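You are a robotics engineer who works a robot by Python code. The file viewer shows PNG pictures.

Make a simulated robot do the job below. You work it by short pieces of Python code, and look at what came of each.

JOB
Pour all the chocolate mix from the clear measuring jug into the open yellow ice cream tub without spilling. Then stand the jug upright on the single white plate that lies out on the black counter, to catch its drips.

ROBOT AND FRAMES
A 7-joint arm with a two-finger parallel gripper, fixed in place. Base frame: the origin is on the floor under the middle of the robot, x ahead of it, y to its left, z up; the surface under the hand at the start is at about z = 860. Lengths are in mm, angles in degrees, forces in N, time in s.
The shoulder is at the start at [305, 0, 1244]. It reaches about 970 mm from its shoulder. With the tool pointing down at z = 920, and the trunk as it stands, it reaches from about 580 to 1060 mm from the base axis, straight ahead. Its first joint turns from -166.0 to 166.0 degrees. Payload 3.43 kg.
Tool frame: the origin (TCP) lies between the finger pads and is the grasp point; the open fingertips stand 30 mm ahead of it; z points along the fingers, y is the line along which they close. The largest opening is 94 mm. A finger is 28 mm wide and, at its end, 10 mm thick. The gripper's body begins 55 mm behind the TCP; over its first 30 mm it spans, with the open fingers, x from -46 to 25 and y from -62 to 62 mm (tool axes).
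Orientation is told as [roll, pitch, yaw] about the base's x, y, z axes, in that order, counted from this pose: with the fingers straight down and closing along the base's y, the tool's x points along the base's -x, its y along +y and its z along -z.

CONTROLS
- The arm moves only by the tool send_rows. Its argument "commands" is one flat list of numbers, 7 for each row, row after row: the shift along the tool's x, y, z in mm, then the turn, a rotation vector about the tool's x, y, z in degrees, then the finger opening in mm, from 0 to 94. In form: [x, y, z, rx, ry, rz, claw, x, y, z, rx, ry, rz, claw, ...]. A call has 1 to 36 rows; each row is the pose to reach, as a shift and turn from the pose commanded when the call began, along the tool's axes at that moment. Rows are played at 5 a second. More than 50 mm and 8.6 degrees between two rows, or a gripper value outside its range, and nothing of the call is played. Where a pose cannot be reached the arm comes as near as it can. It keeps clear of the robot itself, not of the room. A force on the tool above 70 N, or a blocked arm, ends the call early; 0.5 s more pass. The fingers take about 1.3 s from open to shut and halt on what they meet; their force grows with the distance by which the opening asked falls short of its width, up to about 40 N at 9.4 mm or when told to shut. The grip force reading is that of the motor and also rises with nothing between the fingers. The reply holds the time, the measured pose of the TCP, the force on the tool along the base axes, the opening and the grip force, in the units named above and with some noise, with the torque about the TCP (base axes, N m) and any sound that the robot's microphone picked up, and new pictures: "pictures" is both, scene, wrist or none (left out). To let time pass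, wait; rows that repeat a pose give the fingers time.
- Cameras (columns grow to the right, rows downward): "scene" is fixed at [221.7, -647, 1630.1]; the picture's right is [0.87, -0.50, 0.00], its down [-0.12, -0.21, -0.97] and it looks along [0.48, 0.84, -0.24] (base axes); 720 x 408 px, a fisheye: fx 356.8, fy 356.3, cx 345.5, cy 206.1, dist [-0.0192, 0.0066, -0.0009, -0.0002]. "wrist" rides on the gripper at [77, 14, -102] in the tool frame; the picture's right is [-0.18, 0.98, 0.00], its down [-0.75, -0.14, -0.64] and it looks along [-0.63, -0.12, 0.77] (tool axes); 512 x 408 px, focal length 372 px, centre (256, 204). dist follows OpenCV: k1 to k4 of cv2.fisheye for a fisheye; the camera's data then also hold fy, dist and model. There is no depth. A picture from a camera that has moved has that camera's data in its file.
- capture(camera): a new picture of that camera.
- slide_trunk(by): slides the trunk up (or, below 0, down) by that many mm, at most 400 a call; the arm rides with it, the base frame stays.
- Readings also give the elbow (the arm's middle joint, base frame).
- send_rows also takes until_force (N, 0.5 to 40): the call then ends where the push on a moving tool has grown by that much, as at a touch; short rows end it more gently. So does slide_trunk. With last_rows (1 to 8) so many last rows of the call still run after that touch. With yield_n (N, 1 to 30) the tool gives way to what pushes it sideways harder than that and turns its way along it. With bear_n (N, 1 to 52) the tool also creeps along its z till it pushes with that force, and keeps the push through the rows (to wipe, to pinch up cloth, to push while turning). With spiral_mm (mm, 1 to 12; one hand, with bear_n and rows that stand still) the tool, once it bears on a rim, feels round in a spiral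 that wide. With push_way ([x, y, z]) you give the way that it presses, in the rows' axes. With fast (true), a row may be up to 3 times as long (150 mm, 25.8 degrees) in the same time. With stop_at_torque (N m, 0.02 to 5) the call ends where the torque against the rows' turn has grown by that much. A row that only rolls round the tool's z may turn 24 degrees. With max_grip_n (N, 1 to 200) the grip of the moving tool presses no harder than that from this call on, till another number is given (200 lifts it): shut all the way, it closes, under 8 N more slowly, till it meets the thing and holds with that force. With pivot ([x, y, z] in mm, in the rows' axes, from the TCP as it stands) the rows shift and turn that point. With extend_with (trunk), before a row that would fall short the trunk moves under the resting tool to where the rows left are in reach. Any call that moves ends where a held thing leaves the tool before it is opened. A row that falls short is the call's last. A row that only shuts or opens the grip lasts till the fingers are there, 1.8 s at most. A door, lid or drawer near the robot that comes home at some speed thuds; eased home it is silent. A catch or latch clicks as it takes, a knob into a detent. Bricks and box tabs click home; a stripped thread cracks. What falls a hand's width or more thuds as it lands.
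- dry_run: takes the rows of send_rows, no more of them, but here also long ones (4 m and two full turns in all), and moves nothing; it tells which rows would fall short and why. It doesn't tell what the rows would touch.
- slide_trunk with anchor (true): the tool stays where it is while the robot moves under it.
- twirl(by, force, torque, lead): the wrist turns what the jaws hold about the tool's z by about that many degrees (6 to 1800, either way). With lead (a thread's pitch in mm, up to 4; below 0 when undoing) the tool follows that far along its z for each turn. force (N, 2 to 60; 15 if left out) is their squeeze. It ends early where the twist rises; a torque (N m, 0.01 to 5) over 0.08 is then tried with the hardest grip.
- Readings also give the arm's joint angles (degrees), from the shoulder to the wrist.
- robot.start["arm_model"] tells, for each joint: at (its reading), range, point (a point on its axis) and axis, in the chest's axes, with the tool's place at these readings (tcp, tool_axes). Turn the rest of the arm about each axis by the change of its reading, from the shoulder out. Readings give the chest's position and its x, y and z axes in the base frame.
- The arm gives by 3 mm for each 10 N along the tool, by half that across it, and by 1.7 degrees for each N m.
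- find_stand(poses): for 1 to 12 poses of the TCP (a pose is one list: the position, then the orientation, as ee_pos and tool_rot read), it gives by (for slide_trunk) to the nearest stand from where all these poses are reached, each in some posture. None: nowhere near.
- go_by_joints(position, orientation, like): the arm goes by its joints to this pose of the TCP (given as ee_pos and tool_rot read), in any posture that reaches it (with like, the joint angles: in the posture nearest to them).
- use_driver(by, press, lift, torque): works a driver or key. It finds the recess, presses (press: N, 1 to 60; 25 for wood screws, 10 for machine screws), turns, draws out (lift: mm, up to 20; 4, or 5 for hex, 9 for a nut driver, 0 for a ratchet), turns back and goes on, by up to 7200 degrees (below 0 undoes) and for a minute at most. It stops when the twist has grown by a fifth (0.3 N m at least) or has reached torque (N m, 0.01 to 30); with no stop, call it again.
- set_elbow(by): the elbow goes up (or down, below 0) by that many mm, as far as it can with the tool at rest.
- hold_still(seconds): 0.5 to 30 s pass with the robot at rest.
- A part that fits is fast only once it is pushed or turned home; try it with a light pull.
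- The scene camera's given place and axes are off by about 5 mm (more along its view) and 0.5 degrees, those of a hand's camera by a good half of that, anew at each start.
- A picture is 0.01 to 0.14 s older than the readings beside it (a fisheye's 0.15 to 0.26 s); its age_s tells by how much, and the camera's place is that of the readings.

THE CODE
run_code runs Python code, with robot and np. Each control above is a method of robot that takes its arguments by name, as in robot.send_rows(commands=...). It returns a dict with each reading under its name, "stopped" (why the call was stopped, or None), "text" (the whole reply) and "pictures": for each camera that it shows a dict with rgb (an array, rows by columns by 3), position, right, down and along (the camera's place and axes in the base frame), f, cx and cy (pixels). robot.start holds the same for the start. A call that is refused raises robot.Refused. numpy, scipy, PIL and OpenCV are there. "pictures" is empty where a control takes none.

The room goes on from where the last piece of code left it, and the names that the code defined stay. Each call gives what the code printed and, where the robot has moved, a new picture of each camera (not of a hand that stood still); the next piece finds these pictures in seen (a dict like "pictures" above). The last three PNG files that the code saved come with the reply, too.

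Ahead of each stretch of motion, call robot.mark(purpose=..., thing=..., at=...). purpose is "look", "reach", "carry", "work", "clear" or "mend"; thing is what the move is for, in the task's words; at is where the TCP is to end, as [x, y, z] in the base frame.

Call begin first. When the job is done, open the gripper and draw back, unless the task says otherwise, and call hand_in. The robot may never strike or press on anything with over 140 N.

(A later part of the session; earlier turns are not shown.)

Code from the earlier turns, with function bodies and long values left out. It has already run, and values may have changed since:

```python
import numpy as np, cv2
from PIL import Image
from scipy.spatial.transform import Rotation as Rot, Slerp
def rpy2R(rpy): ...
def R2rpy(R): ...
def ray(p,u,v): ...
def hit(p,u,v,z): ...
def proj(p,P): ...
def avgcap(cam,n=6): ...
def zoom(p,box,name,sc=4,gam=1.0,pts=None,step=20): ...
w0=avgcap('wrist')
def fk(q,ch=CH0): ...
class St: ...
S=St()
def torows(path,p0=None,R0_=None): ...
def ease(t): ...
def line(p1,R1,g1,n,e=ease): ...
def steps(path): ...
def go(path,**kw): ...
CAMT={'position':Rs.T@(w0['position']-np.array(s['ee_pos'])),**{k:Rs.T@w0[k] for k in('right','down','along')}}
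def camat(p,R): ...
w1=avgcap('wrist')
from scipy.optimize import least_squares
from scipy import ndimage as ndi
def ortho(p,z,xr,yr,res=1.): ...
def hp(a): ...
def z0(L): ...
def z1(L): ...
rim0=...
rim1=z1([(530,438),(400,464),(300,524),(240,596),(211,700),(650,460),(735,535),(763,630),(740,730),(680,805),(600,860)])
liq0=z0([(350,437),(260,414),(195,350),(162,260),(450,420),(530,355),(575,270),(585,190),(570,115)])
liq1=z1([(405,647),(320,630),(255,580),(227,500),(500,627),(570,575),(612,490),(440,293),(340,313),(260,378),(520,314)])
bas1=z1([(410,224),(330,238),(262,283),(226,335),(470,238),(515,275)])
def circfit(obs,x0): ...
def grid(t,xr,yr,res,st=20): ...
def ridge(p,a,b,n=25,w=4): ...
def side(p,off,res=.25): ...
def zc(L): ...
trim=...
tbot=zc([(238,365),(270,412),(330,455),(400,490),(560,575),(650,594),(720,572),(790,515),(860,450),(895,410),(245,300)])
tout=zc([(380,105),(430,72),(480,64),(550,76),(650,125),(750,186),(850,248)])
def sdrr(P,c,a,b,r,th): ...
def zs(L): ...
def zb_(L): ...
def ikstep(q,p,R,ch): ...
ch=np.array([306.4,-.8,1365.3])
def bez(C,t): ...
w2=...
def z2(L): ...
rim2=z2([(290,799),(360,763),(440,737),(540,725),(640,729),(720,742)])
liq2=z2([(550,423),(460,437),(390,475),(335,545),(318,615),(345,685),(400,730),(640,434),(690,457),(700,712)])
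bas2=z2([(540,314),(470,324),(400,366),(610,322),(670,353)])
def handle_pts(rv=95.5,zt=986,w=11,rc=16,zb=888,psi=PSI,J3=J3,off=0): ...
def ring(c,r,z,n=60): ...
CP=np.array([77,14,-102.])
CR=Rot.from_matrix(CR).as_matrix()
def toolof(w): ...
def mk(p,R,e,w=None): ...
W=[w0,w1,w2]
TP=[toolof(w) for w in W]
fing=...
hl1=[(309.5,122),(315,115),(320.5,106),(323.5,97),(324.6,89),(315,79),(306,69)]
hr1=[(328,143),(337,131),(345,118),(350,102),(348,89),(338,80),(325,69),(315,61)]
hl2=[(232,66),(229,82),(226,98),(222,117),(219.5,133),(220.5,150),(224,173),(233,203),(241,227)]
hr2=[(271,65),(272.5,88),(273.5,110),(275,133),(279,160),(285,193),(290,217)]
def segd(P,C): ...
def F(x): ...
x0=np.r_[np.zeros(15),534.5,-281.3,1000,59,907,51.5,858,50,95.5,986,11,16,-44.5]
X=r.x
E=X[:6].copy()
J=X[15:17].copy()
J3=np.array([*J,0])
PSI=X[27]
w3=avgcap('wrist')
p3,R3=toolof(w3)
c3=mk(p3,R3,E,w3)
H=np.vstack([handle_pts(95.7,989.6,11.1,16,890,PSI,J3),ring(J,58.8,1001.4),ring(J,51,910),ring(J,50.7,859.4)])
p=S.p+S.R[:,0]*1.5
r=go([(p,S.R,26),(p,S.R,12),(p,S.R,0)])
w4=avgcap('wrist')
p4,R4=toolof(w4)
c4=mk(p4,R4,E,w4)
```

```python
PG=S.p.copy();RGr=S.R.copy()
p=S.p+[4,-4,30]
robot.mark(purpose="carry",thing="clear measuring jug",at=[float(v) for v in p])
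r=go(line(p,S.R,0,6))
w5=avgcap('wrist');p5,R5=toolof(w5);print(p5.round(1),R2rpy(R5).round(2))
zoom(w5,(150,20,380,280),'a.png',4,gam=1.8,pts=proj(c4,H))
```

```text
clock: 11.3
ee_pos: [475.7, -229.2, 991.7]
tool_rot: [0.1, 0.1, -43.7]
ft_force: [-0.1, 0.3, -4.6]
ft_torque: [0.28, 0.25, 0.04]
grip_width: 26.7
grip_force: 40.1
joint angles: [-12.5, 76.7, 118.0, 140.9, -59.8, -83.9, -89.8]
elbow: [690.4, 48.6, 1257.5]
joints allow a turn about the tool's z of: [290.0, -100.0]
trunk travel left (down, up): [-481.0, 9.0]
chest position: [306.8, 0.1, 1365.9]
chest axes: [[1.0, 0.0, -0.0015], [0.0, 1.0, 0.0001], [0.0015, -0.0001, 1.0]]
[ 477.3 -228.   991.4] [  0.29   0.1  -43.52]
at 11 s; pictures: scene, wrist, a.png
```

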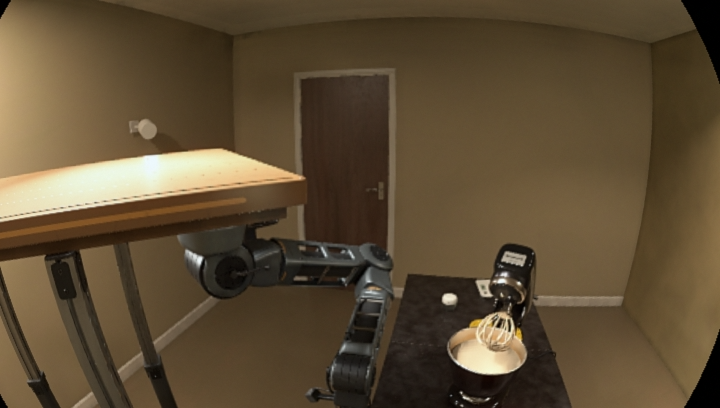

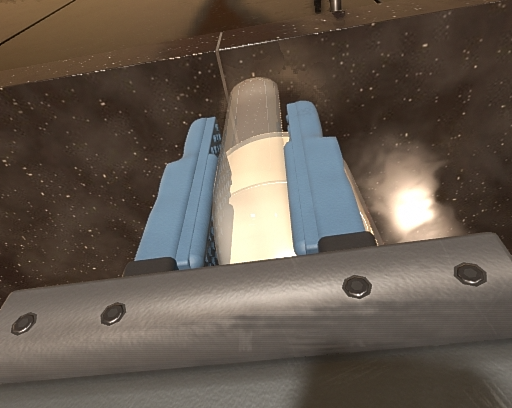

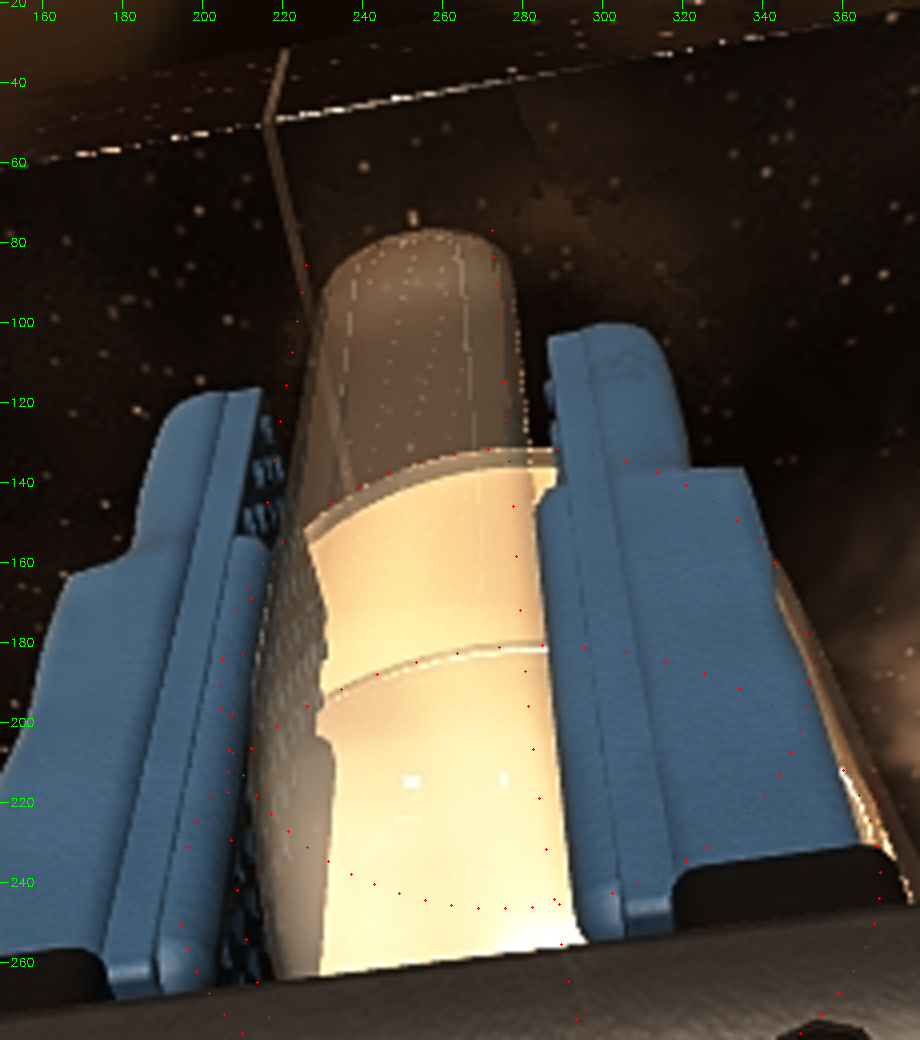

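```python
from scipy.interpolate import PchipInterpolator as Pch
c0=mk(TP[0][0]+X[6:9],TP[0][1],E,w0);c1=mk(TP[1][0]+X[9:12],TP[1][1],E,w1)
tout1=z1([(85,950),(115,905),(160,875),(220,864),(280,875),(350,893),(410,913)])
def f(x):
    return np.concatenate([sdrr(np.array([hit(c0,*q,x[2]) for q in trim]),x[:2],x[3],x[4],x[5],x[6]),sdrr(np.array([hit(c0,*q,863) for q in tbot]),x[:2],x[7],x[8],x[9],x[6]),sdrr(np.array([hit(c0,*q,862) for q in tout]),x[:2],x[7]+1.5,x[8]+1.5,x[9]+1.5,x[6])])
T=least_squares(f,[765,-398,940,100,80,30,.8,80,60,25]).x;print(T.round(1),sdrr(np.array([hit(c1,*q,862) for q in tout1]),T[:2],T[7]+1.5,T[8]+1.5,T[9]+1.5,T[6]).round(1))
def rrpts(c,a,b,r,th,z):
    o=[]
    for k,(sx,sy) in enumerate(((1,1),(-1,1),(-1,-1),(1,-1))):
        for an in np.linspace(0,np.pi/2,12)+k*np.pi/2:o.append((sx*(a-r)+r*np.cos(an),sy*(b-r)+r*np.sin(an)))
    o=np.array(o+o[:1]);L=np.r_[0,np.cumsum(np.linalg.norm(np.diff(o,axis=0),axis=1))];t=np.linspace(0,L[-1],150);o=np.stack([np.interp(t,L,o[:,i]) for i in(0,1)],1)
    o=o@np.array([[np.cos(th),np.sin(th)],[-np.sin(th),np.cos(th)]])+c;return np.c_[o,np.full(len(o),z)]
TR=np.vstack([rrpts(T[:2],T[3],T[4],T[5],T[6],T[2]),rrpts(T[:2],T[3]+3,T[4]+3,T[5],T[6],T[2]-10)])
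JP=np.vstack([ring((-86.8,0),50.7+(59.3-50.7)*t,100.6-142*t,48) for t in np.linspace(0,1,30)]+[np.array([[-158.3+t*14,0,-41+t*30] for t in np.linspace(0,1,6)]),np.array([[x,y,z] for x in(4,14) for y in(-11,11) for z in range(30,72,8)])])
LIP=np.array([-158.3,0,-41.])
from scipy.spatial import cKDTree
tt=cKDTree(TR)
def clr(p,R):
    P=JP@R.T+p;return round(tt.query(P)[0].min()),round(P[:,2].min()),round((np.linalg.norm(P[:,:2]-[908,-208],axis=1)-113).min())
YAW=-210;D=np.array([np.cos(np.radians(YAW)),np.sin(np.radians(YAW)),0])
th_=[25,35,45,52,65,80,90,115];fa=Pch(th_,[-47,-45,-39,-34,-27,-19,-13,-8]);fz=Pch(th_,[1062,1014,989,980,971,964,962,962])
def pourpose(t):
    R=rpy2R([0,t,YAW]);return np.array([T[0],T[1],0])+fa(t)*D+[0,0,fz(t)]-R@LIP,R
g=np.stack(np.meshgrid(np.arange(-60,60,1.5),np.arange(-60,60,1.5),np.arange(3.75,142,1.5),indexing='ij'),-1).reshape(-1,3);g=g[np.hypot(g[:,0],g[:,1])<48.3+9.7*g[:,2]/142]
print('V0',(g[:,2]<50.7).sum()*1.5**3/1000)
for t in(25,30,35,40,45,50,55,60,65,70,75,80,85,90,100,112):
    p,R=pourpose(t);a=np.radians(t);v=((-(g[:,0]-71)*np.sin(a)+(g[:,2]-141)*np.cos(a))<0).sum()*1.5**3/1000
    print(t,p.round(),clr(p,R),round(v))
def trap(t,a=.2):
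    t=np.clip(t,0,1);v=1/(1-a)
    return v*t*t/(2*a) if t<a else (1-v*(1-t)**2/(2*a) if t>1-a else v*(t-a/2))
pe,Re=pourpose(36)
C=[S.p,S.p+[15,-15,130],[600,-330,1130],[790,-430,1110],pe+[0,0,50],pe]
carry=[];q=np.array(r['joint angles']) if isinstance(r,dict) else None
q=np.array([-12.5,76.7,118.0,140.9,-59.8,-83.9,-89.8])
for t in np.arange(1,35)/34:
    p=bez(C,trap(t));yaw=-43.6+(YAW+43.6)*trap((t-.05)/.85,.25);til=-.2+36.2*ease(np.clip((t-.55)/.45,0,1));R=rpy2R([0,til,yaw]);carry.append((p,R,0))
    q,e=ikstep(q,p,R,ch);print(p.round(),round(yaw),round(til),clr(p,R),(p+R@[-86.8,0,100]).round(),q.round())
print(steps(carry));print(robot.dry_run(commands=torows(carry))['text'])
print(robot.dry_run(commands=torows(carry[1::2]+[(*pourpose(t),0) for t in range(42,116,6)]))['text'])
```

```text
[ 7.641e+02 -3.979e+02  9.412e+02  1.001e+02  8.360e+01  5.440e+01
  8.000e-01  7.480e+01  6.250e+01  3.720e+01] [1.9 1.7 1.4 1.6 2.3 4.4 4.3]
V0 379.377
25 [ 944. -502. 1092.] (32, 942, 79) 900
30 [ 941. -500. 1078.] (27, 922, 78) 826
35 [ 936. -497. 1071.] (23, 910, 76) 746
40 [ 929. -493. 1070.] (18, 904, 75) 658
45 [ 920. -488. 1072.] (15, 904, 73) 564
50 [ 910. -482. 1077.] (13, 907, 71) 447
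55 [ 900. -476. 1084.] (14, 913, 69) 331
60 [ 889. -470. 1091.] (15, 921, 67) 226
65 [ 878. -463. 1097.] (17, 930, 66) 138
70 [ 865. -456. 1103.] (20, 939, 65) 69
75 [ 853. -449. 1108.] (23, 949, 64) 21
80 [ 839. -441. 1113.] (27, 960, 64) 0
85 [ 825. -433. 1117.] (32, 963, 64) 0
90 [ 811. -425. 1120.] (37, 962, 65) 0
100 [ 784. -409. 1125.] (50, 962, 66) 0
112 [ 753. -391. 1124.] (64, 962, 67) 0
[ 477. -228.  991.] -44 0 (98, 890, 205) [ 540. -288.  891.] [-13.  77. 118. 141. -59. -83. -89.]
[ 477. -229.  996.] -44 0 (97, 895, 205) [ 540. -289.  896.] [-13.  77. 118. 141. -60. -84. -89.]
[ 479. -230. 1004.] -44 0 (96, 904, 204) [ 541. -291.  904.] [-13.  78. 116. 141. -62. -84. -88.]
[ 481. -233. 1015.] -46 0 (94, 914, 205) [ 541. -296.  915.] [-13.  79. 115. 142. -64. -84. -87.]
[ 486. -236. 1028.] -49 0 (90, 927, 206) [ 542. -302.  928.] [-12.  81. 113. 142. -66. -83. -83.]
[ 492. -242. 1042.] -53 0 (85, 941, 206) [ 544. -312.  942.] [-12.  83. 111. 141. -69. -83. -79.]
[ 502. -249. 1056.] -59 0 (79, 956, 206) [ 548. -323.  956.] [-11.  85. 108. 140. -73. -82. -72.]
[ 515. -258. 1069.] -65 0 (74, 969, 206) [ 552. -337.  969.] [-11.  87. 106. 139. -76. -81. -64.]
[ 529. -269. 1080.] -72 0 (71, 979, 208) [ 557. -352.  980.] [-11.  89. 105. 136. -79. -80. -55.]
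[ 546. -280. 1089.] -80 0 (69, 988, 208) [ 562. -366.  989.] [-10.  91. 103. 133. -81. -80. -44.]
[ 565. -293. 1096.] -87 0 (68, 995, 208) [ 569. -380.  996.] [-10.  92. 102. 130. -83. -79. -33.]
[ 585. -306. 1102.] -95 0 (67, 1001, 206) [ 577. -392. 1002.] [ -9.  93. 102. 126. -85. -79. -22.]
[ 606. -319. 1106.] -103 0 (67, 1006, 192) [ 587. -404. 1006.] [ -8.  93. 101. 121. -87. -79. -11.]
[ 629. -333. 1109.] -110 0 (68, 1009, 176) [ 598. -415. 1010.] [ -7.  93. 100. 117. -88. -79.   1.]
[ 652. -347. 1112.] -118 0 (70, 1011, 161) [ 611. -424. 1012.] [ -6.  93. 100. 112. -89. -79.  12.]
[ 677. -361. 1113.] -126 0 (72, 1013, 148) [ 626. -432. 1014.] [ -4.  93. 100. 106. -90. -79.  24.]
[ 701. -376. 1114.] -133 0 (73, 1014, 138) [ 641. -439. 1015.] [ -3.  93. 100. 100. -91. -80.  36.]
[ 726. -390. 1115.] -141 0 (73, 1014, 129) [ 658. -444. 1015.] [ -1.  92.  99.  94. -92. -80.  48.]
[ 751. -403. 1114.] -149 0 (73, 1014, 121) [ 677. -449. 1015.] [  2.  92.  99.  88. -92. -81.  60.]
[ 776. -417. 1114.] -156 0 (71, 1012, 116) [ 697. -451. 1013.] [  4.  91.  99.  81. -92. -81.  71.]
[ 799. -429. 1112.] -164 2 (66, 1007, 114) [ 719. -452. 1010.] [  7.  91.  99.  74. -92. -82.  83.]
[ 822. -441. 1111.] -172 4 (60, 1001, 117) [ 743. -453. 1005.] [ 10.  91. 100.  68. -91. -81.  93.]
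[ 844. -452. 1109.] -179 6 (55, 993, 118) [ 769. -453. 1000.] [ 12.  91. 100.  63. -89. -80. 104.]
[ 864. -462. 1106.] -187 10 (48, 984, 106) [ 795. -454.  993.] [ 14.  90. 101.  59. -87. -77. 113.]
[ 882. -471. 1103.] -193 13 (38, 974, 96) [ 822. -457.  986.] [ 15.  90. 101.  56. -85. -74. 120.]
[ 898. -479. 1099.] -199 17 (25, 964, 88) [ 846. -461.  979.] [ 15.  89. 102.  55. -83. -70. 126.]
[ 912. -485. 1095.] -203 20 (12, 953, 82) [ 869. -467.  971.] [ 15.  89. 102.  54. -80. -66. 129.]
[ 922. -490. 1090.] -206 24 (10, 942, 78) [ 887. -473.  963.] [ 15.  88. 103.  54. -78. -62. 131.]
[ 928. -493. 1085.] -209 27 (17, 933, 76) [ 901. -478.  956.] [ 14.  88. 103.  55. -75. -58. 131.]
[ 932. -495. 1080.] -210 30 (21, 924, 75) [ 911. -483.  950.] [ 13.  87. 104.  57. -72. -55. 130.]
[ 934. -496. 1076.] -210 33 (22, 917, 75) [ 917. -486.  945.] [ 13.  87. 105.  59. -69. -53. 127.]
[ 934. -496. 1073.] -210 34 (22, 913, 76) [ 921. -489.  942.] [ 12.  87. 106.  60. -67. -51. 124.]
[ 935. -496. 1071.] -210 36 (22, 909, 76) [ 924. -490.  939.] [ 12.  87. 107.  61. -65. -50. 123.]
[ 935. -496. 1071.] -210 36 (22, 908, 76) [ 925. -491.  939.] [ 12.  87. 107.  61. -64. -50. 122.]
(np.float64(28.61023050135213), np.float64(8.107913028225735))
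every row is in reach
every row is in reach
at 11 s; pictures: scene, wrist
```

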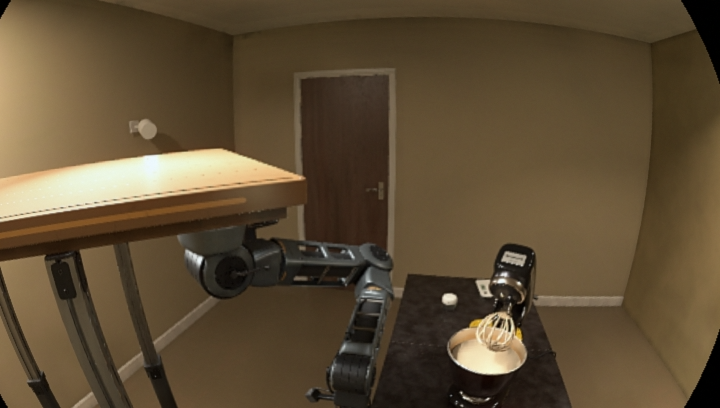

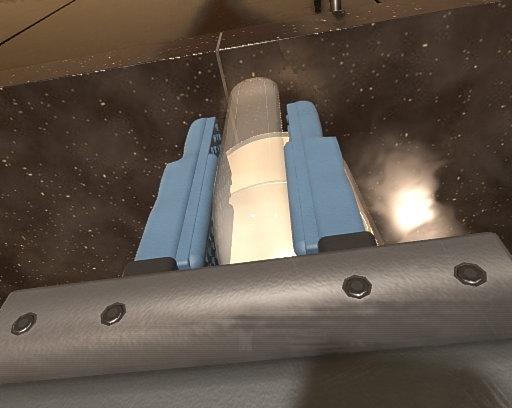

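```python
th_=[24,35,45,52,65,80,90,115];fa=Pch(th_,[-47,-45,-40,-35,-28,-20,-14,-8]);fz=Pch(th_,[1072,1018,993,984,973,964,962,962])
pe,Re=pourpose(24)
C=[S.p,S.p+[15,-15,120],[600,-345,1120],[780,-460,1110],pe+[-15,5,25],pe]
carry=[]
for t in np.arange(1,33)/32:
    p=bez(C,trap(t));yaw=-43.6+(YAW+43.6)*trap((t-.05)/.95,.25);til=-.2+24.2*ease(np.clip((t-.6)/.4,0,1));carry.append((p,rpy2R([0,til,yaw]),0))
cl=[clr(p,R)[0] for p,R,_ in carry];print(cl,[clr(*pourpose(t))[0] for t in range(24,90,4)],steps(carry))
d=robot.dry_run(commands=torows(carry))['text'];print(d)
if min(cl)>=20 and 'every row' in d:
    robot.mark(purpose="carry",thing="clear measuring jug",at=[float(v) for v in pe])
    r=go(carry)
    w6=avgcap('wrist');p6,R6=toolof(w6);print(p6.round(1),R2rpy(R6).round(2),pe.round(1))
    zoom(w6,(150,20,380,280),'a.png',4,gam=1.8,pts=proj(c4,H))
    s6=avgcap('scene');zoom(s6,(400,220,700,408),'b.png',4,.7)
```

```text
[98, 97, 96, 93, 87, 80, 72, 64, 59, 56, 56, 58, 62, 65, 67, 69, 71, 72, 72, 72, 70, 66, 61, 54, 47, 38, 32, 29, 30, 32, 34, 34] [34, 31, 28, 24, 21, 19, 18, 17, 17, 18, 19, 21, 22, 24, 27, 31, 35] (np.float64(30.38384230576857), np.float64(7.739435956766365))
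every row is in reach
clock: 18.7
ee_pos: [942.3, -503.1, 1100.0]
tool_rot: [0.1, 24.2, 150.1]
ft_force: [0.2, 0.3, -4.5]
ft_torque: [-0.15, -0.21, -0.01]
grip_width: 26.7
grip_force: 40.0
joint angles: [18.3, 85.6, 97.5, 44.8, -77.4, -61.7, 142.0]
elbow: [674.0, -161.2, 1340.4]
joints allow a turn about the tool's z of: [30.0, -320.0]
trunk travel left (down, up): [-481.0, 9.0]
chest position: [308.0, -0.8, 1375.8]
chest axes: [[1.0, 0.0, -0.0018], [0.0, 1.0, 0.0006], [0.0018, -0.0006, 1.0]]
[ 943.9 -502.6 1099.4] [  0.2   24.25 150.17] [ 944.5 -502.  1098.9]
at 19 s; pictures: scene, wrist, a.png, b.png
```

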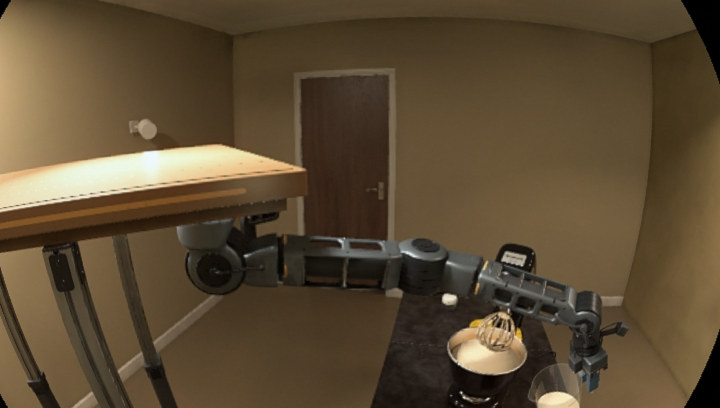

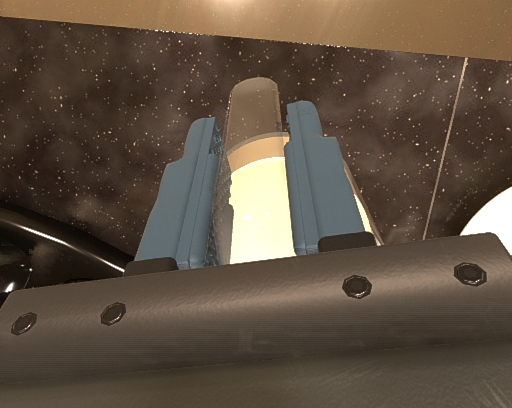

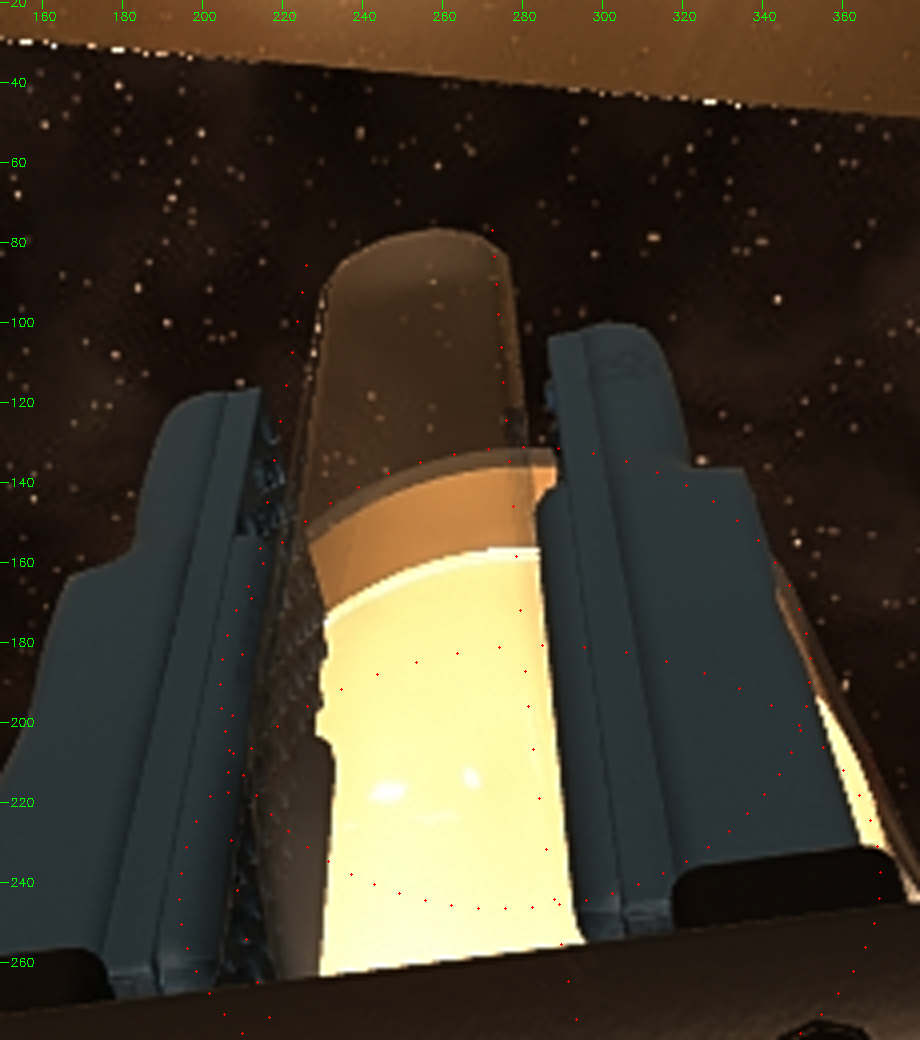

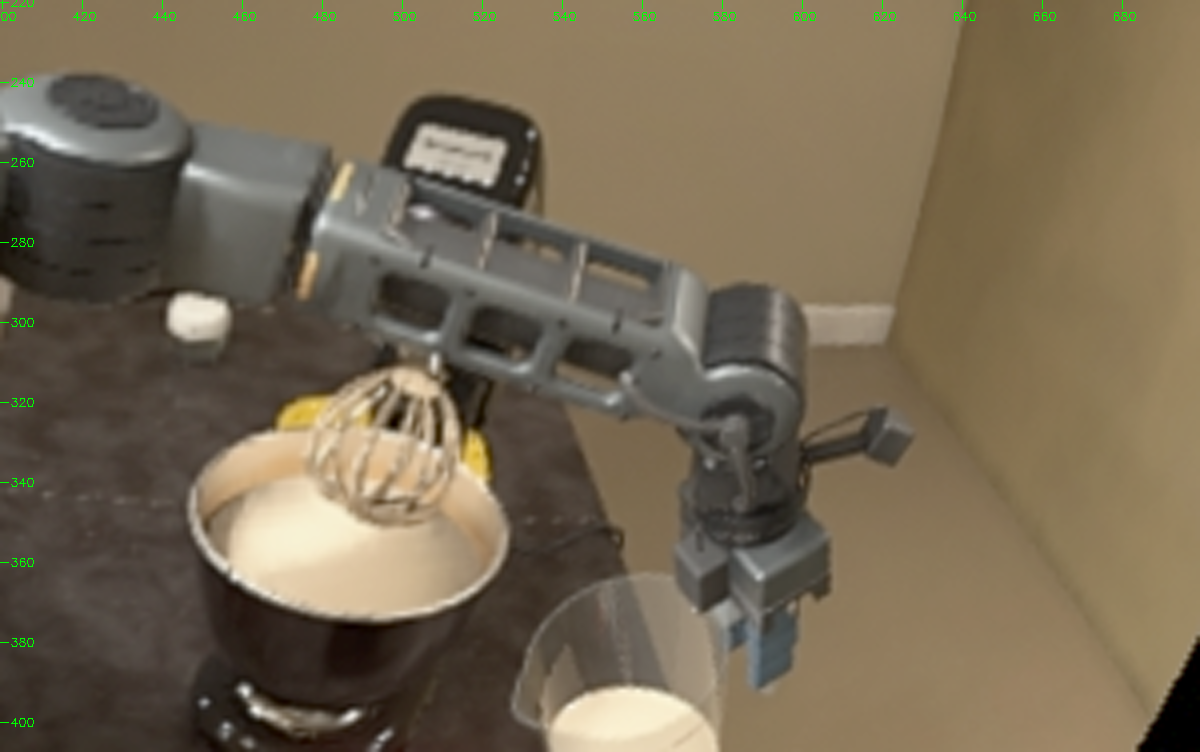

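```python
print('lip px',proj(s6,p6+R6@LIP).round())
ft=Pch([0,1,4,7,10,13,24,36,42,48,53,56],[24,25,35,46,52.5,55.8,64,75,84,97,109,112])
P1=[(*pourpose(float(ft(i))),0) for i in range(1,37)]
P2=[(*pourpose(float(ft(i))),0) for i in range(37,57)]
d=robot.dry_run(commands=torows(P1[1::2]+P2[1::2]))['text'];print(d,steps(P1+P2))
if 'every row' in d and np.linalg.norm(proj(s6,p6+R6@LIP)[0]-[528,396])<7:
    robot.mark(purpose="work",thing="chocolate mix from the clear measuring jug into the yellow ice cream tub",at=[float(v) for v in P2[-1][0]])
    r1=go(P1,pictures='both')
    if r1['stopped'] is None:
        r=go(P2)
        r=robot.hold_still(seconds=3);print(r['text'])
    Image.fromarray(r1['pictures']['wrist']['rgb']).save('b.png')
    w7=avgcap('wrist');zoom(w7,(150,20,400,280),'a.png',4)
```

```text
lip px [[528. 404.]]
every row is in reach (np.float64(9.156273064043317), np.float64(3.9149911816578458))
at 19 s; pictures: scene, wrist
```

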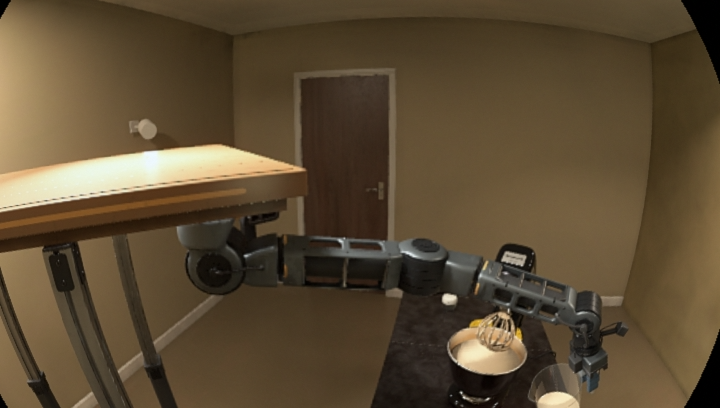

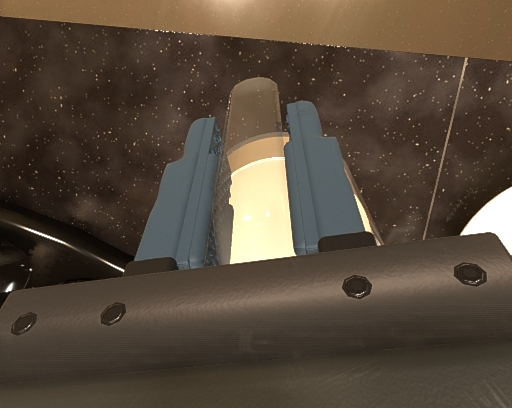

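```python
M=np.vstack([ring((-86.8,0),59,-41.4,40),[LIP],[[x,y,z] for x in(-14,14) for y in(-23,23) for z in(30,10)],[CP]])@R6.T+p6
zoom(s6,(510,310,640,408),'a.png',9,.7,pts=proj(s6,M),step=10)
print(proj(s6,M[-10:]).round(1))
```

```text
[[528.3 403.6]
 [579.6 385.4]
 [579.5 380.5]
 [588.6 397.1]
 [588.7 392.2]
 [589.  379.7]
 [589.  374.6]
 [598.3 391.1]
 [598.5 386.1]
 [618.8 337.4]]
at 19 s; pictures: a.png
```

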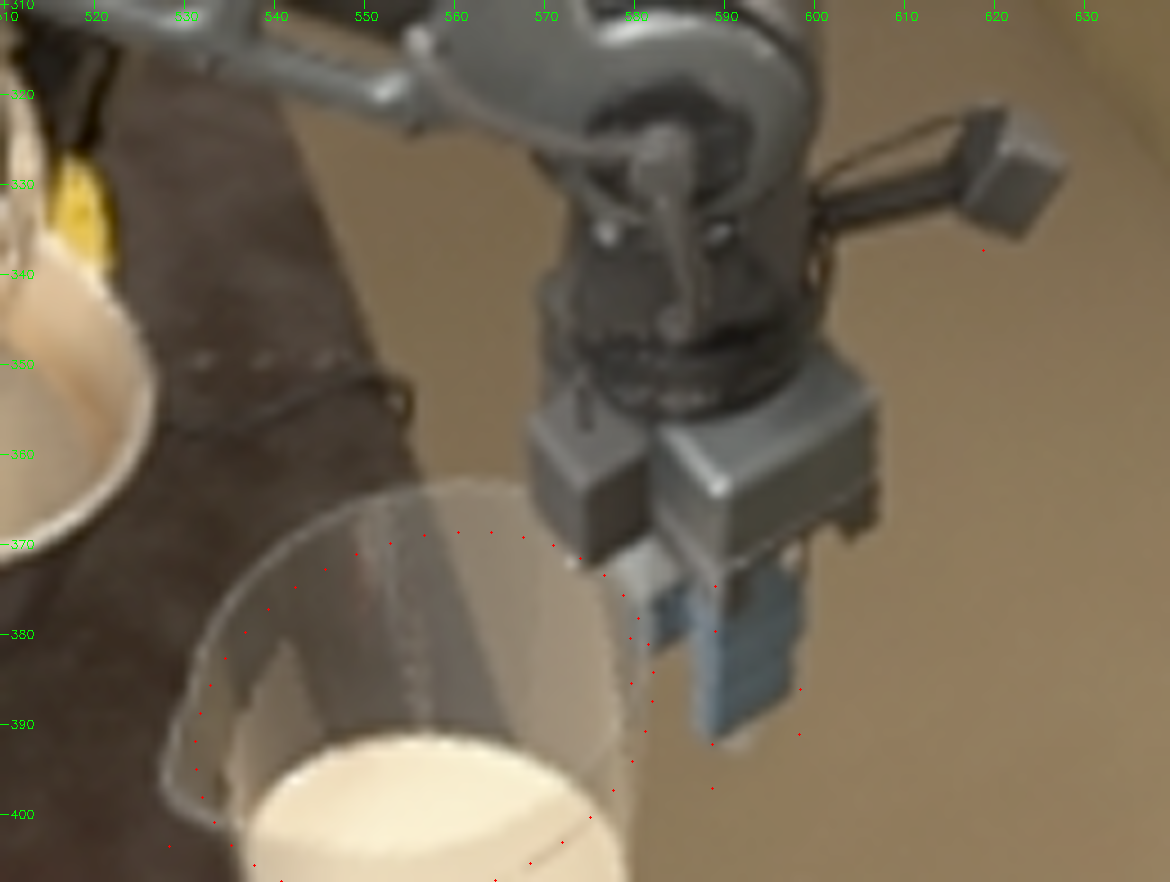

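```python
robot.mark(purpose="work",thing="chocolate mix from the clear measuring jug into the yellow ice cream tub",at=[float(v) for v in P2[-1][0]])
r1=go(P1,pictures='wrist')
if r1['stopped'] is None:
    r=go(P2)
    r=robot.hold_still(seconds=3);print(r['text'])
Image.fromarray(r1['pictures']['wrist']['rgb']).save('b.png')
w7=avgcap('wrist');zoom(w7,(150,20,400,280),'a.png',4)
```

```text
clock: 27.1
ee_pos: [852.7, -450.9, 1110.8]
tool_rot: [0.2, 75.2, 150.0]
ft_force: [-0.8, -0.3, -1.8]
ft_torque: [0.04, 0.03, -0.02]
grip_width: 26.1
grip_force: 38.9
joint angles: [-4.0, 77.6, 109.3, 98.9, 6.8, -66.1, 78.0]
elbow: [696.7, -10.8, 1276.0]
joints allow a turn about the tool's z of: [130.0, -360.0]
trunk travel left (down, up): [-492.0, -3.0]
chest position: [307.8, -0.0, 1375.9]
chest axes: [[1.0, 0.0, -0.0017], [0.0, 1.0, 0.0003], [0.0017, -0.0003, 1.0]]
clock: 31.7
ee_pos: [751.6, -390.8, 1125.8]
tool_rot: [179.5, 68.2, -30.7]
ft_force: [-0.6, 0.3, -1.9]
ft_torque: [0.07, 0.07, 0.03]
grip_width: 25.9
grip_force: 39.6
joint angles: [-7.8, 68.0, 122.6, 105.9, 56.0, -90.4, 65.9]
elbow: [674.9, 17.3, 1207.3]
joints allow a turn about the tool's z of: [130.0, -250.0]
trunk travel left (down, up): [-492.0, -3.0]
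chest position: [306.5, -1.2, 1375.6]
chest axes: [[1.0, 0.0, -0.0016], [0.0, 1.0, 0.0002], [0.0016, -0.0002, 1.0]]
clock: 34.7
ee_pos: [751.3, -391.9, 1126.1]
tool_rot: [179.6, 68.2, -30.7]
ft_force: [-0.2, 1.3, -1.1]
mean force: [-0.01, -0.06, -1.7]
ft_torque: [0.01, 0.07, -0.01]
grip_width: 25.9
grip_force: 38.3
joint angles: [-7.8, 68.1, 122.6, 106.0, 56.0, -90.4, 66.0]
elbow: [674.9, 17.3, 1207.3]
trunk travel left (down, up): [-492.0, -3.0]
chest position: [306.5, -1.2, 1375.6]
chest axes: [[1.0, 0.0, -0.0016], [0.0, 1.0, 0.0002], [0.0016, -0.0002, 1.0]]
at 35 s; pictures: scene, wrist, b.png, a.png
```

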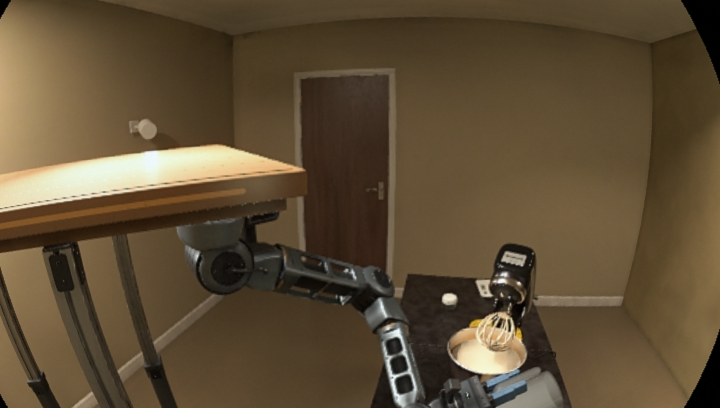

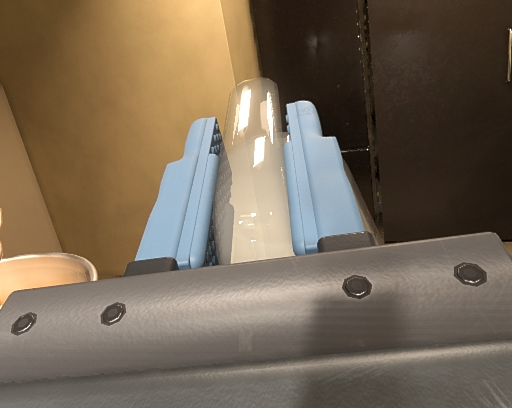

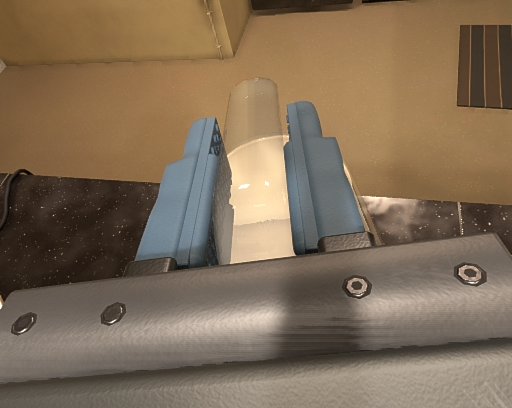

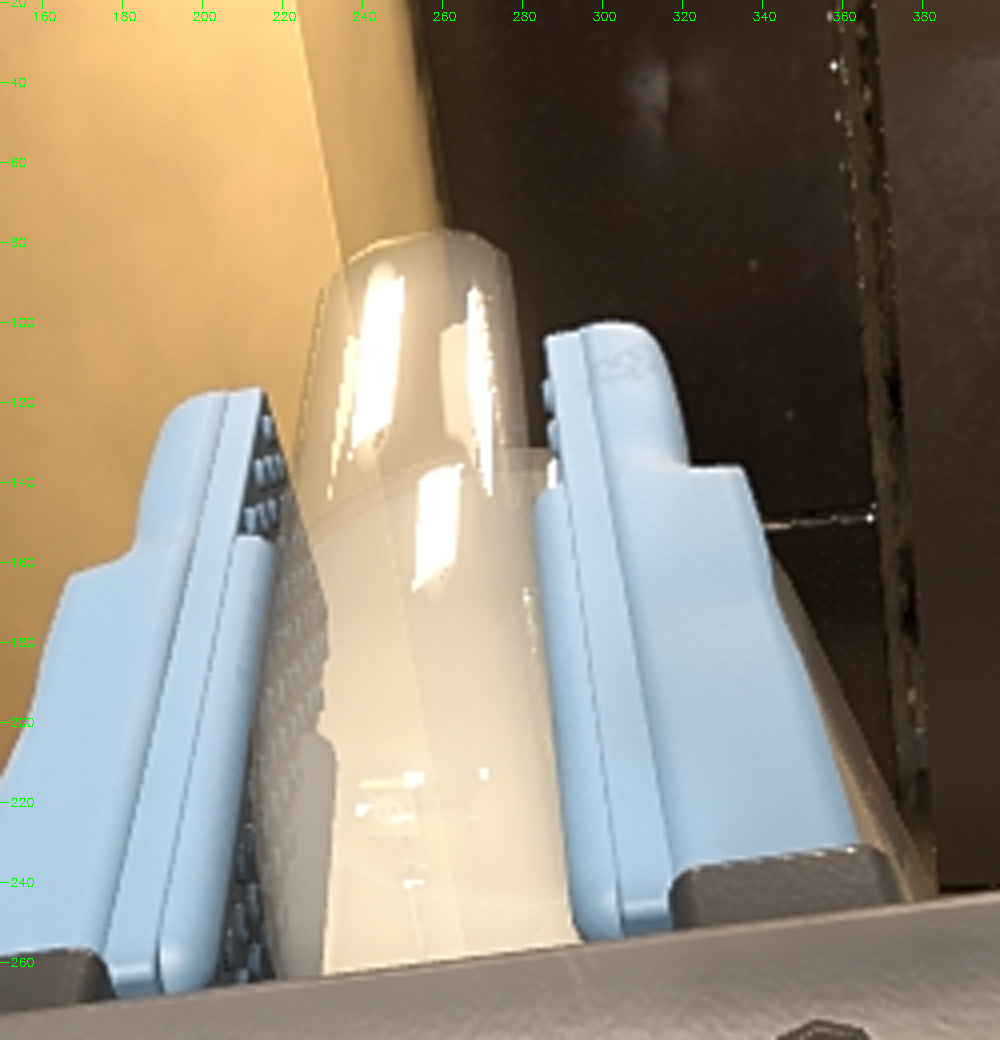

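```python
r=robot.hold_still(seconds=2.5);print(r['mean force'],r['ft_torque'],r['grip_width'],r['grip_force'])
s7=avgcap('scene');zoom(s7,(420,330,590,408),'a.png',7,.8,step=10)
p7,R7=toolof(w7)
# plate from two views
c6=mk(p6,R6,E,w6)
def edge(w,seed):
    g=w['rgb'].min(2)>170;lab,n=ndi.label(g);m=lab==lab[seed];return max(cv2.findContours(m.astype(np.uint8),0,1)[0],key=len)[:,0]
e0=[tuple(q) for q in edge(w0,(150,60)) if (q[0]<55 or q[1]<128)][::4]+[(149.5,158),(153,170),(145,149)]
e6=[tuple(q) for q in edge(w6,(215,495)) if q[0]<509 and q[1]<229 and q[0]+q[1]<703][::4]
print(circfit([(c0,e0),(c6,e6)],[670,-626,875,100]))
for z in(870,880,890):
    print(z,least_squares(lambda x:[np.linalg.norm(hit(c0,u,v,z)[:2]-x[:2])-x[2] for u,v in e0],[675,-630,100]).x.round(1))
zoom(w0,(0,90,170,220),'b.png',6,gam=8)
```

```text
[0.17, 0.13, -1.64] [0.02, 0.06, -0.04] 25.9 39.4
(array([ 670.6, -624.9,  877.8,   99.3]), np.float64(1.0))
870 [ 675.1 -630.1  100.9]
880 [ 669.3 -623.4   98.9]
890 [ 663.6 -616.8   96.9]
at 37 s; pictures: scene, wrist, a.png, b.png
```

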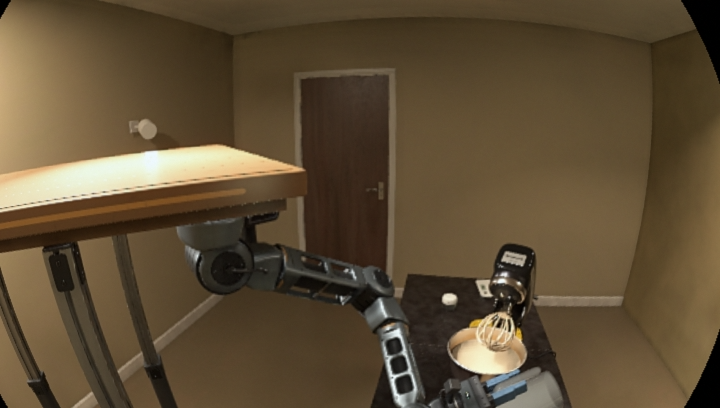

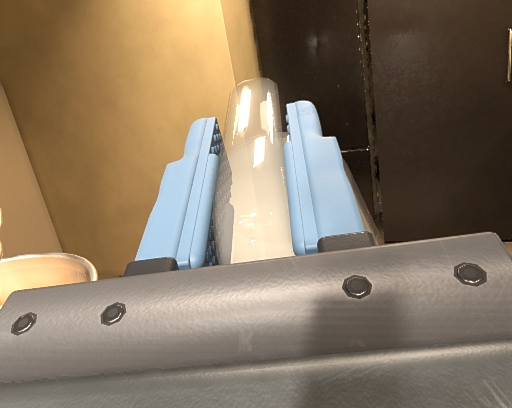

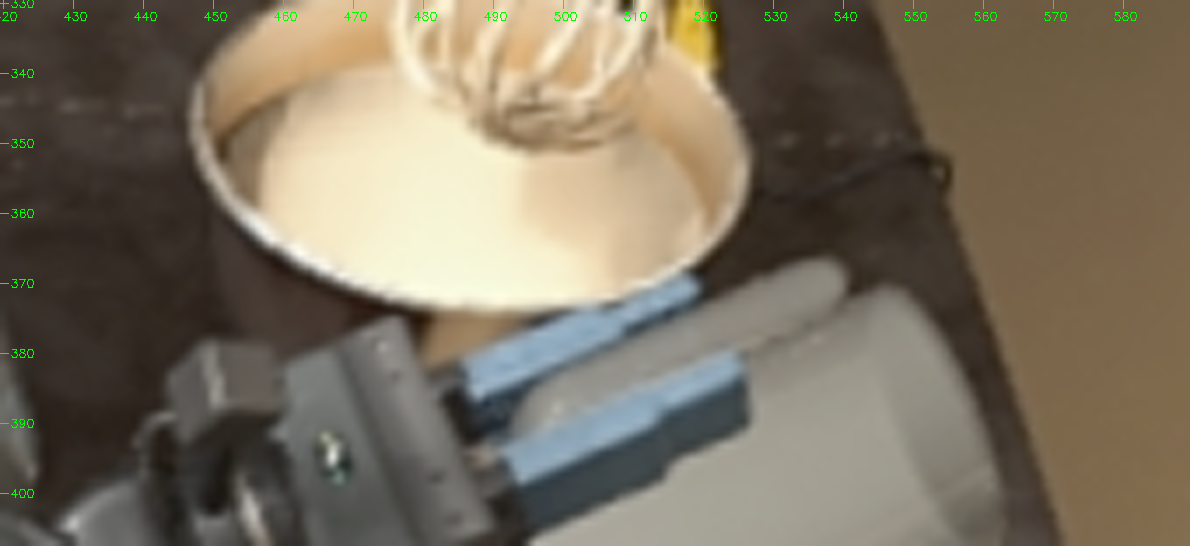

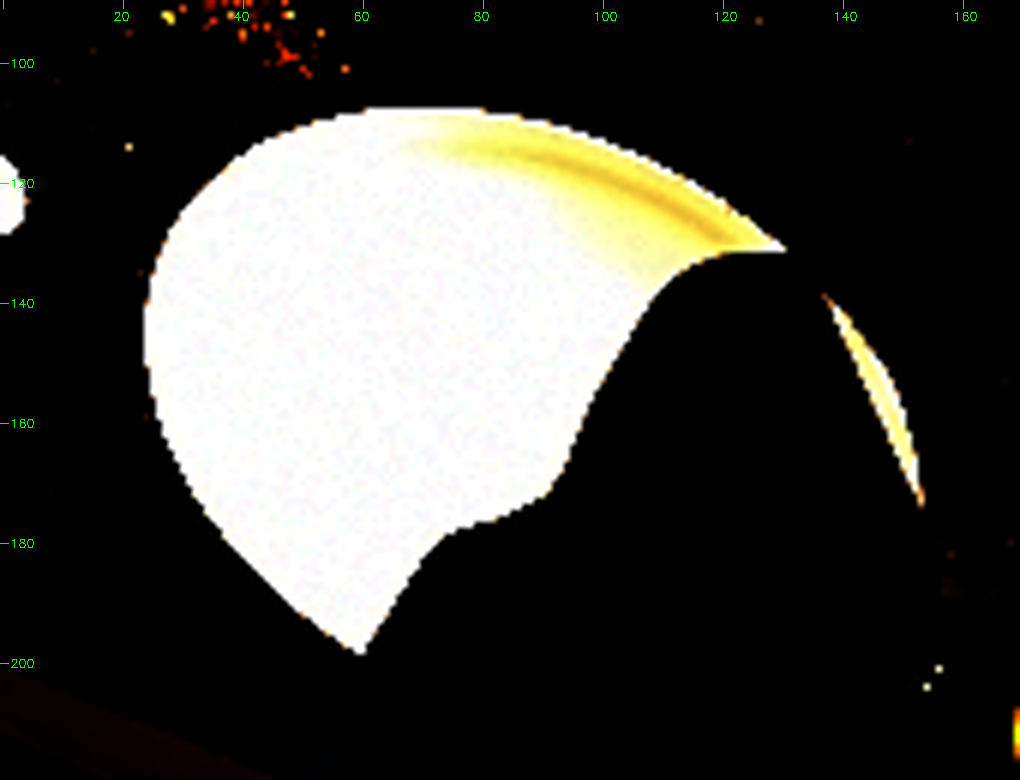

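```python
from scipy.interpolate import CubicSpline
PL=np.array([670.6,-624.9]);MC=np.array([-86.8,0,-41.4]);YE=-120
m0=S.p+S.R@MC;print(m0.round())
fm=CubicSpline([0,6,12,18,25,32],[m0,[782,-408,1048],[815,-435,1095],[785,-510,1112],[697,-600,1092],[PL[0],PL[1],1045]],bc_type='clamped')
back=[];q=np.array([-7.8,68.1,122.6,106.0,56.0,-90.4,66.0]);ch=np.array([306.5,-1.2,1375.6])
for i in range(1,33):
    til=112-112.1*trap(i/21,.27);yaw=YAW+(YE-YAW)*trap((i-10)/20,.35);R=rpy2R([0,til,yaw]);p=fm(i)-R@MC;back.append((p,R,0))
    q,e=ikstep(q,p,R,ch);cam=p+R@[95,14,-115];print(i,p.round(),round(til),round(yaw),clr(p,R),'lip',(p+R@LIP).round(),round(np.linalg.norm(cam[:2]-[908,-208])),q.round(),round(e))
print(steps(back));print(robot.dry_run(commands=torows(back))['text'])
```

```text
[ 748. -388. 1028.]
1 [ 755. -393. 1125.] 111 -210 (63, 962, 67) lip [ 772. -403.  962.] 310 [ -8.  68. 123. 105.  56. -90.  66.] 0
2 [ 762. -397. 1126.] 109 -210 (61, 963, 67) lip [ 774. -404.  963.] 304 [ -8.  69. 122. 105.  53. -88.  66.] 0
3 [ 772. -403. 1128.] 106 -210 (58, 964, 66) lip [ 776. -406.  964.] 296 [ -8.  69. 120. 105.  49. -86.  67.] 0
4 [ 786. -411. 1130.] 102 -210 (55, 967, 66) lip [ 779. -407.  967.] 286 [ -8.  71. 118. 106.  43. -83.  68.] 0
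5 [ 802. -420. 1132.] 96 -210 (52, 971, 65) lip [ 780. -408.  971.] 274 [ -7.  72. 115. 106.  35. -79.  70.] 0
6 [ 819. -430. 1134.] 89 -210 (50, 977, 64) lip [ 781. -407.  977.] 262 [ -7.  74. 112. 105.  25. -75.  73.] 0
7 [ 836. -438. 1135.] 82 -210 (49, 984, 63) lip [ 781. -406.  985.] 254 [ -6.  77. 110. 103.  14. -71.  76.] 0
8 [ 852. -447. 1136.] 74 -210 (49, 976, 62) lip [ 781. -405.  995.] 249 [ -5.  80. 108. 101.   3. -67.  80.] 0
9 [ 866. -454. 1136.] 67 -210 (49, 970, 63) lip [ 780. -404. 1006.] 249 [ -4.  82. 106.  98.  -9. -63.  85.] 0
10 [ 878. -462. 1134.] 60 -210 (48, 965, 64) lip [ 778. -405. 1018.] 254 [ -2.  85. 105.  93. -21. -60.  90.] 0
11 [ 888. -470. 1131.] 52 -210 (44, 961, 68) lip [ 775. -407. 1031.] 264 [  1.  88. 105.  88. -33. -58.  96.] 0
12 [ 895. -478. 1127.] 45 -208 (39, 959, 73) lip [ 771. -411. 1044.] 277 [  4.  89. 104.  82. -46. -57. 103.] 0
13 [ 900. -485. 1121.] 38 -206 (30, 957, 82) lip [ 764. -420. 1057.] 292 [  8.  89. 104.  75. -57. -59. 110.] 0
14 [ 902. -491. 1113.] 30 -202 (21, 957, 92) lip [ 756. -432. 1068.] 305 [ 12.  89. 102.  66. -66. -63. 115.] 0
15 [ 900. -497. 1104.] 23 -198 (17, 957, 106) lip [ 746. -448. 1080.] 316 [ 16.  88. 100.  57. -73. -67. 119.] 0
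16 [ 896. -501. 1094.] 16 -192 (19, 960, 120) lip [ 736. -466. 1090.] 322 [ 21.  86.  98.  46. -79. -72. 122.] 0
17 [ 887. -505. 1086.] 10 -186 (22, 963, 137) lip [ 725. -488. 1098.] 322 [ 25.  85.  97.  37. -83. -76. 122.] 0
18 [ 875. -508. 1079.] 6 -179 (24, 966, 154) lip [ 714. -511. 1104.] 317 [ 29.  84.  95.  30. -86. -79. 119.] 0
19 [ 861. -512. 1074.] 2 -172 (27, 968, 172) lip [ 703. -535. 1109.] 309 [ 30.  83.  94.  28. -88. -81. 113.] 0
20 [ 845. -517. 1071.] 1 -165 (28, 969, 186) lip [ 691. -558. 1110.] 300 [ 29.  83.  93.  32. -89. -82. 104.] 0
21 [ 827. -521. 1068.] 0 -158 (27, 968, 193) lip [ 680. -580. 1109.] 291 [ 27.  83.  94.  38. -88. -82.  93.] 0
22 [ 809. -525. 1066.] 0 -151 (27, 965, 202) lip [ 670. -602. 1107.] 284 [ 26.  83.  94.  43. -88. -82.  82.] 0
23 [ 790. -529. 1062.] 0 -144 (34, 961, 211) lip [ 662. -621. 1103.] 278 [ 24.  82.  94.  48. -87. -82.  71.] 0
24 [ 772. -532. 1057.] 0 -138 (45, 956, 221) lip [ 655. -639. 1098.] 276 [ 24.  82.  95.  52. -87. -81.  61.] 0
25 [ 755. -536. 1050.] 0 -132 (42, 950, 232) lip [ 649. -653. 1092.] 278 [ 24.  82.  95.  55. -86. -81.  53.] 0
26 [ 742. -539. 1043.] 0 -128 (36, 942, 242) lip [ 645. -664. 1084.] 282 [ 24.  81.  96.  57. -85. -80.  46.] 0
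27 [ 731. -542. 1034.] 0 -124 (32, 933, 250) lip [ 642. -673. 1075.] 286 [ 24.  80.  96.  58. -85. -80.  41.] 0
28 [ 723. -545. 1025.] 0 -122 (31, 924, 257) lip [ 639. -679. 1066.] 290 [ 24.  80.  96.  59. -84. -79.  38.] 0
29 [ 718. -547. 1017.] 0 -120 (32, 916, 261) lip [ 638. -683. 1058.] 294 [ 25.  79.  96.  58. -84. -79.  36.] 0
30 [ 715. -548. 1010.] 0 -120 (32, 909, 264) lip [ 636. -685. 1051.] 296 [ 25.  78.  97.  58. -84. -78.  35.] 0
31 [ 714. -549. 1005.] 0 -120 (33, 905, 266) lip [ 635. -686. 1046.] 298 [ 26.  78.  97.  57. -83. -78.  36.] 0
32 [ 714. -550. 1003.] 0 -120 (33, 903, 266) lip [ 635. -687. 1045.] 298 [ 26.  78.  97.  57. -83. -78.  36.] 0
(np.float64(20.065934342925576), np.float64(8.881112969262459))
every row is in reach
at 37 s; pictures: scene, wrist
```

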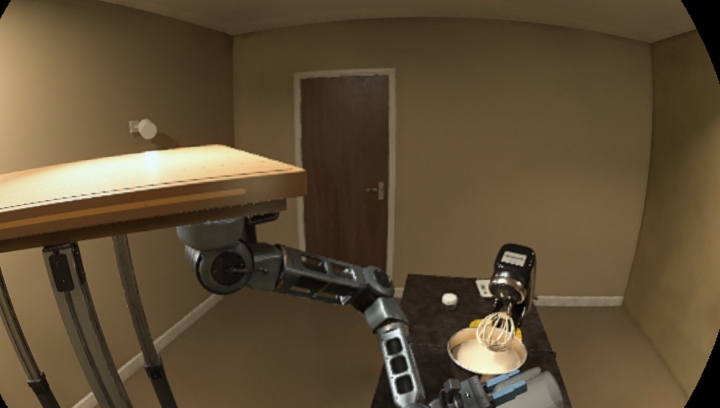

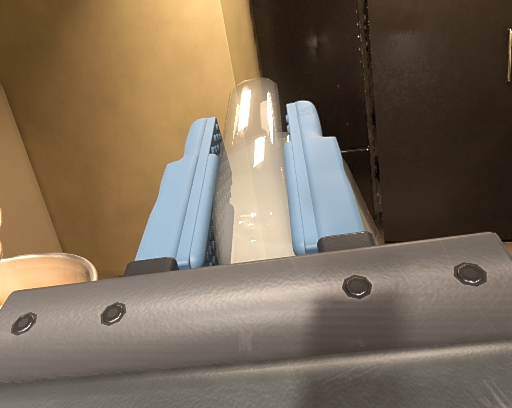

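```python
YE=-115
fm=CubicSpline([0,6,12,18,25,32],[m0,[780,-407,1050],[803,-428,1104],[770,-500,1124],[692,-598,1102],[PL[0],PL[1],1050]],bc_type='clamped')
back=[]
for k in range(1,36):
    i=k*32/35;til=112-112.1*trap(i/21,.27);yaw=YAW+(YE-YAW)*trap((i-10)/21,.35);R=rpy2R([0,til,yaw]);back.append((fm(i)-R@MC,R,0))
cl=[clr(p,R)[0] for p,R,_ in back];d=robot.dry_run(commands=torows(back))['text'];print(cl,steps(back),d)
if min(cl)>=22 and 'every row' in d and steps(back)[1]<8.55:
    robot.mark(purpose="carry",thing="clear measuring jug",at=[float(v) for v in back[-1][0]])
    r=go(back)
    w8=avgcap('wrist');p8,R8=toolof(w8);c8=mk(p8,R8,E,w8);print(p8.round(1),R2rpy(R8).round(2),(p8+R8@[-86.8,0,100.6]).round(1))
    zoom(w8,(0,0,512,300),'a.png',3,pts=proj(c8,np.vstack([ring(PL,99.3,878),TR[:150],ring((-86.8,0),50.7,100.6)@R8.T+p8])))
```

```text
[63, 61, 59, 57, 55, 53, 52, 52, 52, 51, 49, 44, 37, 30, 26, 27, 30, 33, 35, 37, 39, 40, 38, 37, 40, 47, 53, 46, 40, 36, 35, 35, 35, 35, 35] (np.float64(17.234606045731518), np.float64(7.9794779108897504)) every row is in reach
clock: 44.4
ee_pos: [705.9, -547.1, 1008.8]
tool_rot: [0.1, -0.2, -115.1]
ft_force: [0.4, -0.4, -2.3]
ft_torque: [0.13, -0.07, 0.0]
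grip_width: 25.9
grip_force: 38.8
joint angles: [24.4, 77.1, 94.4, 61.1, -80.6, -79.7, 28.3]
elbow: [646.2, -199.2, 1288.6]
joints allow a turn about the tool's z of: [140.0, -200.0]
trunk travel left (down, up): [-492.0, -3.0]
chest position: [307.6, -0.9, 1376.8]
chest axes: [[1.0, 0.0, -0.0016], [0.0, 1.0, 0.0008], [0.0016, -0.0008, 1.0]]
[ 707.8 -545.8 1007.9] [ 1.0000e-01 -1.1000e-01 -1.1502e+02] [ 671.2 -624.7  907.5]
at 44 s; pictures: scene, wrist, a.png
```

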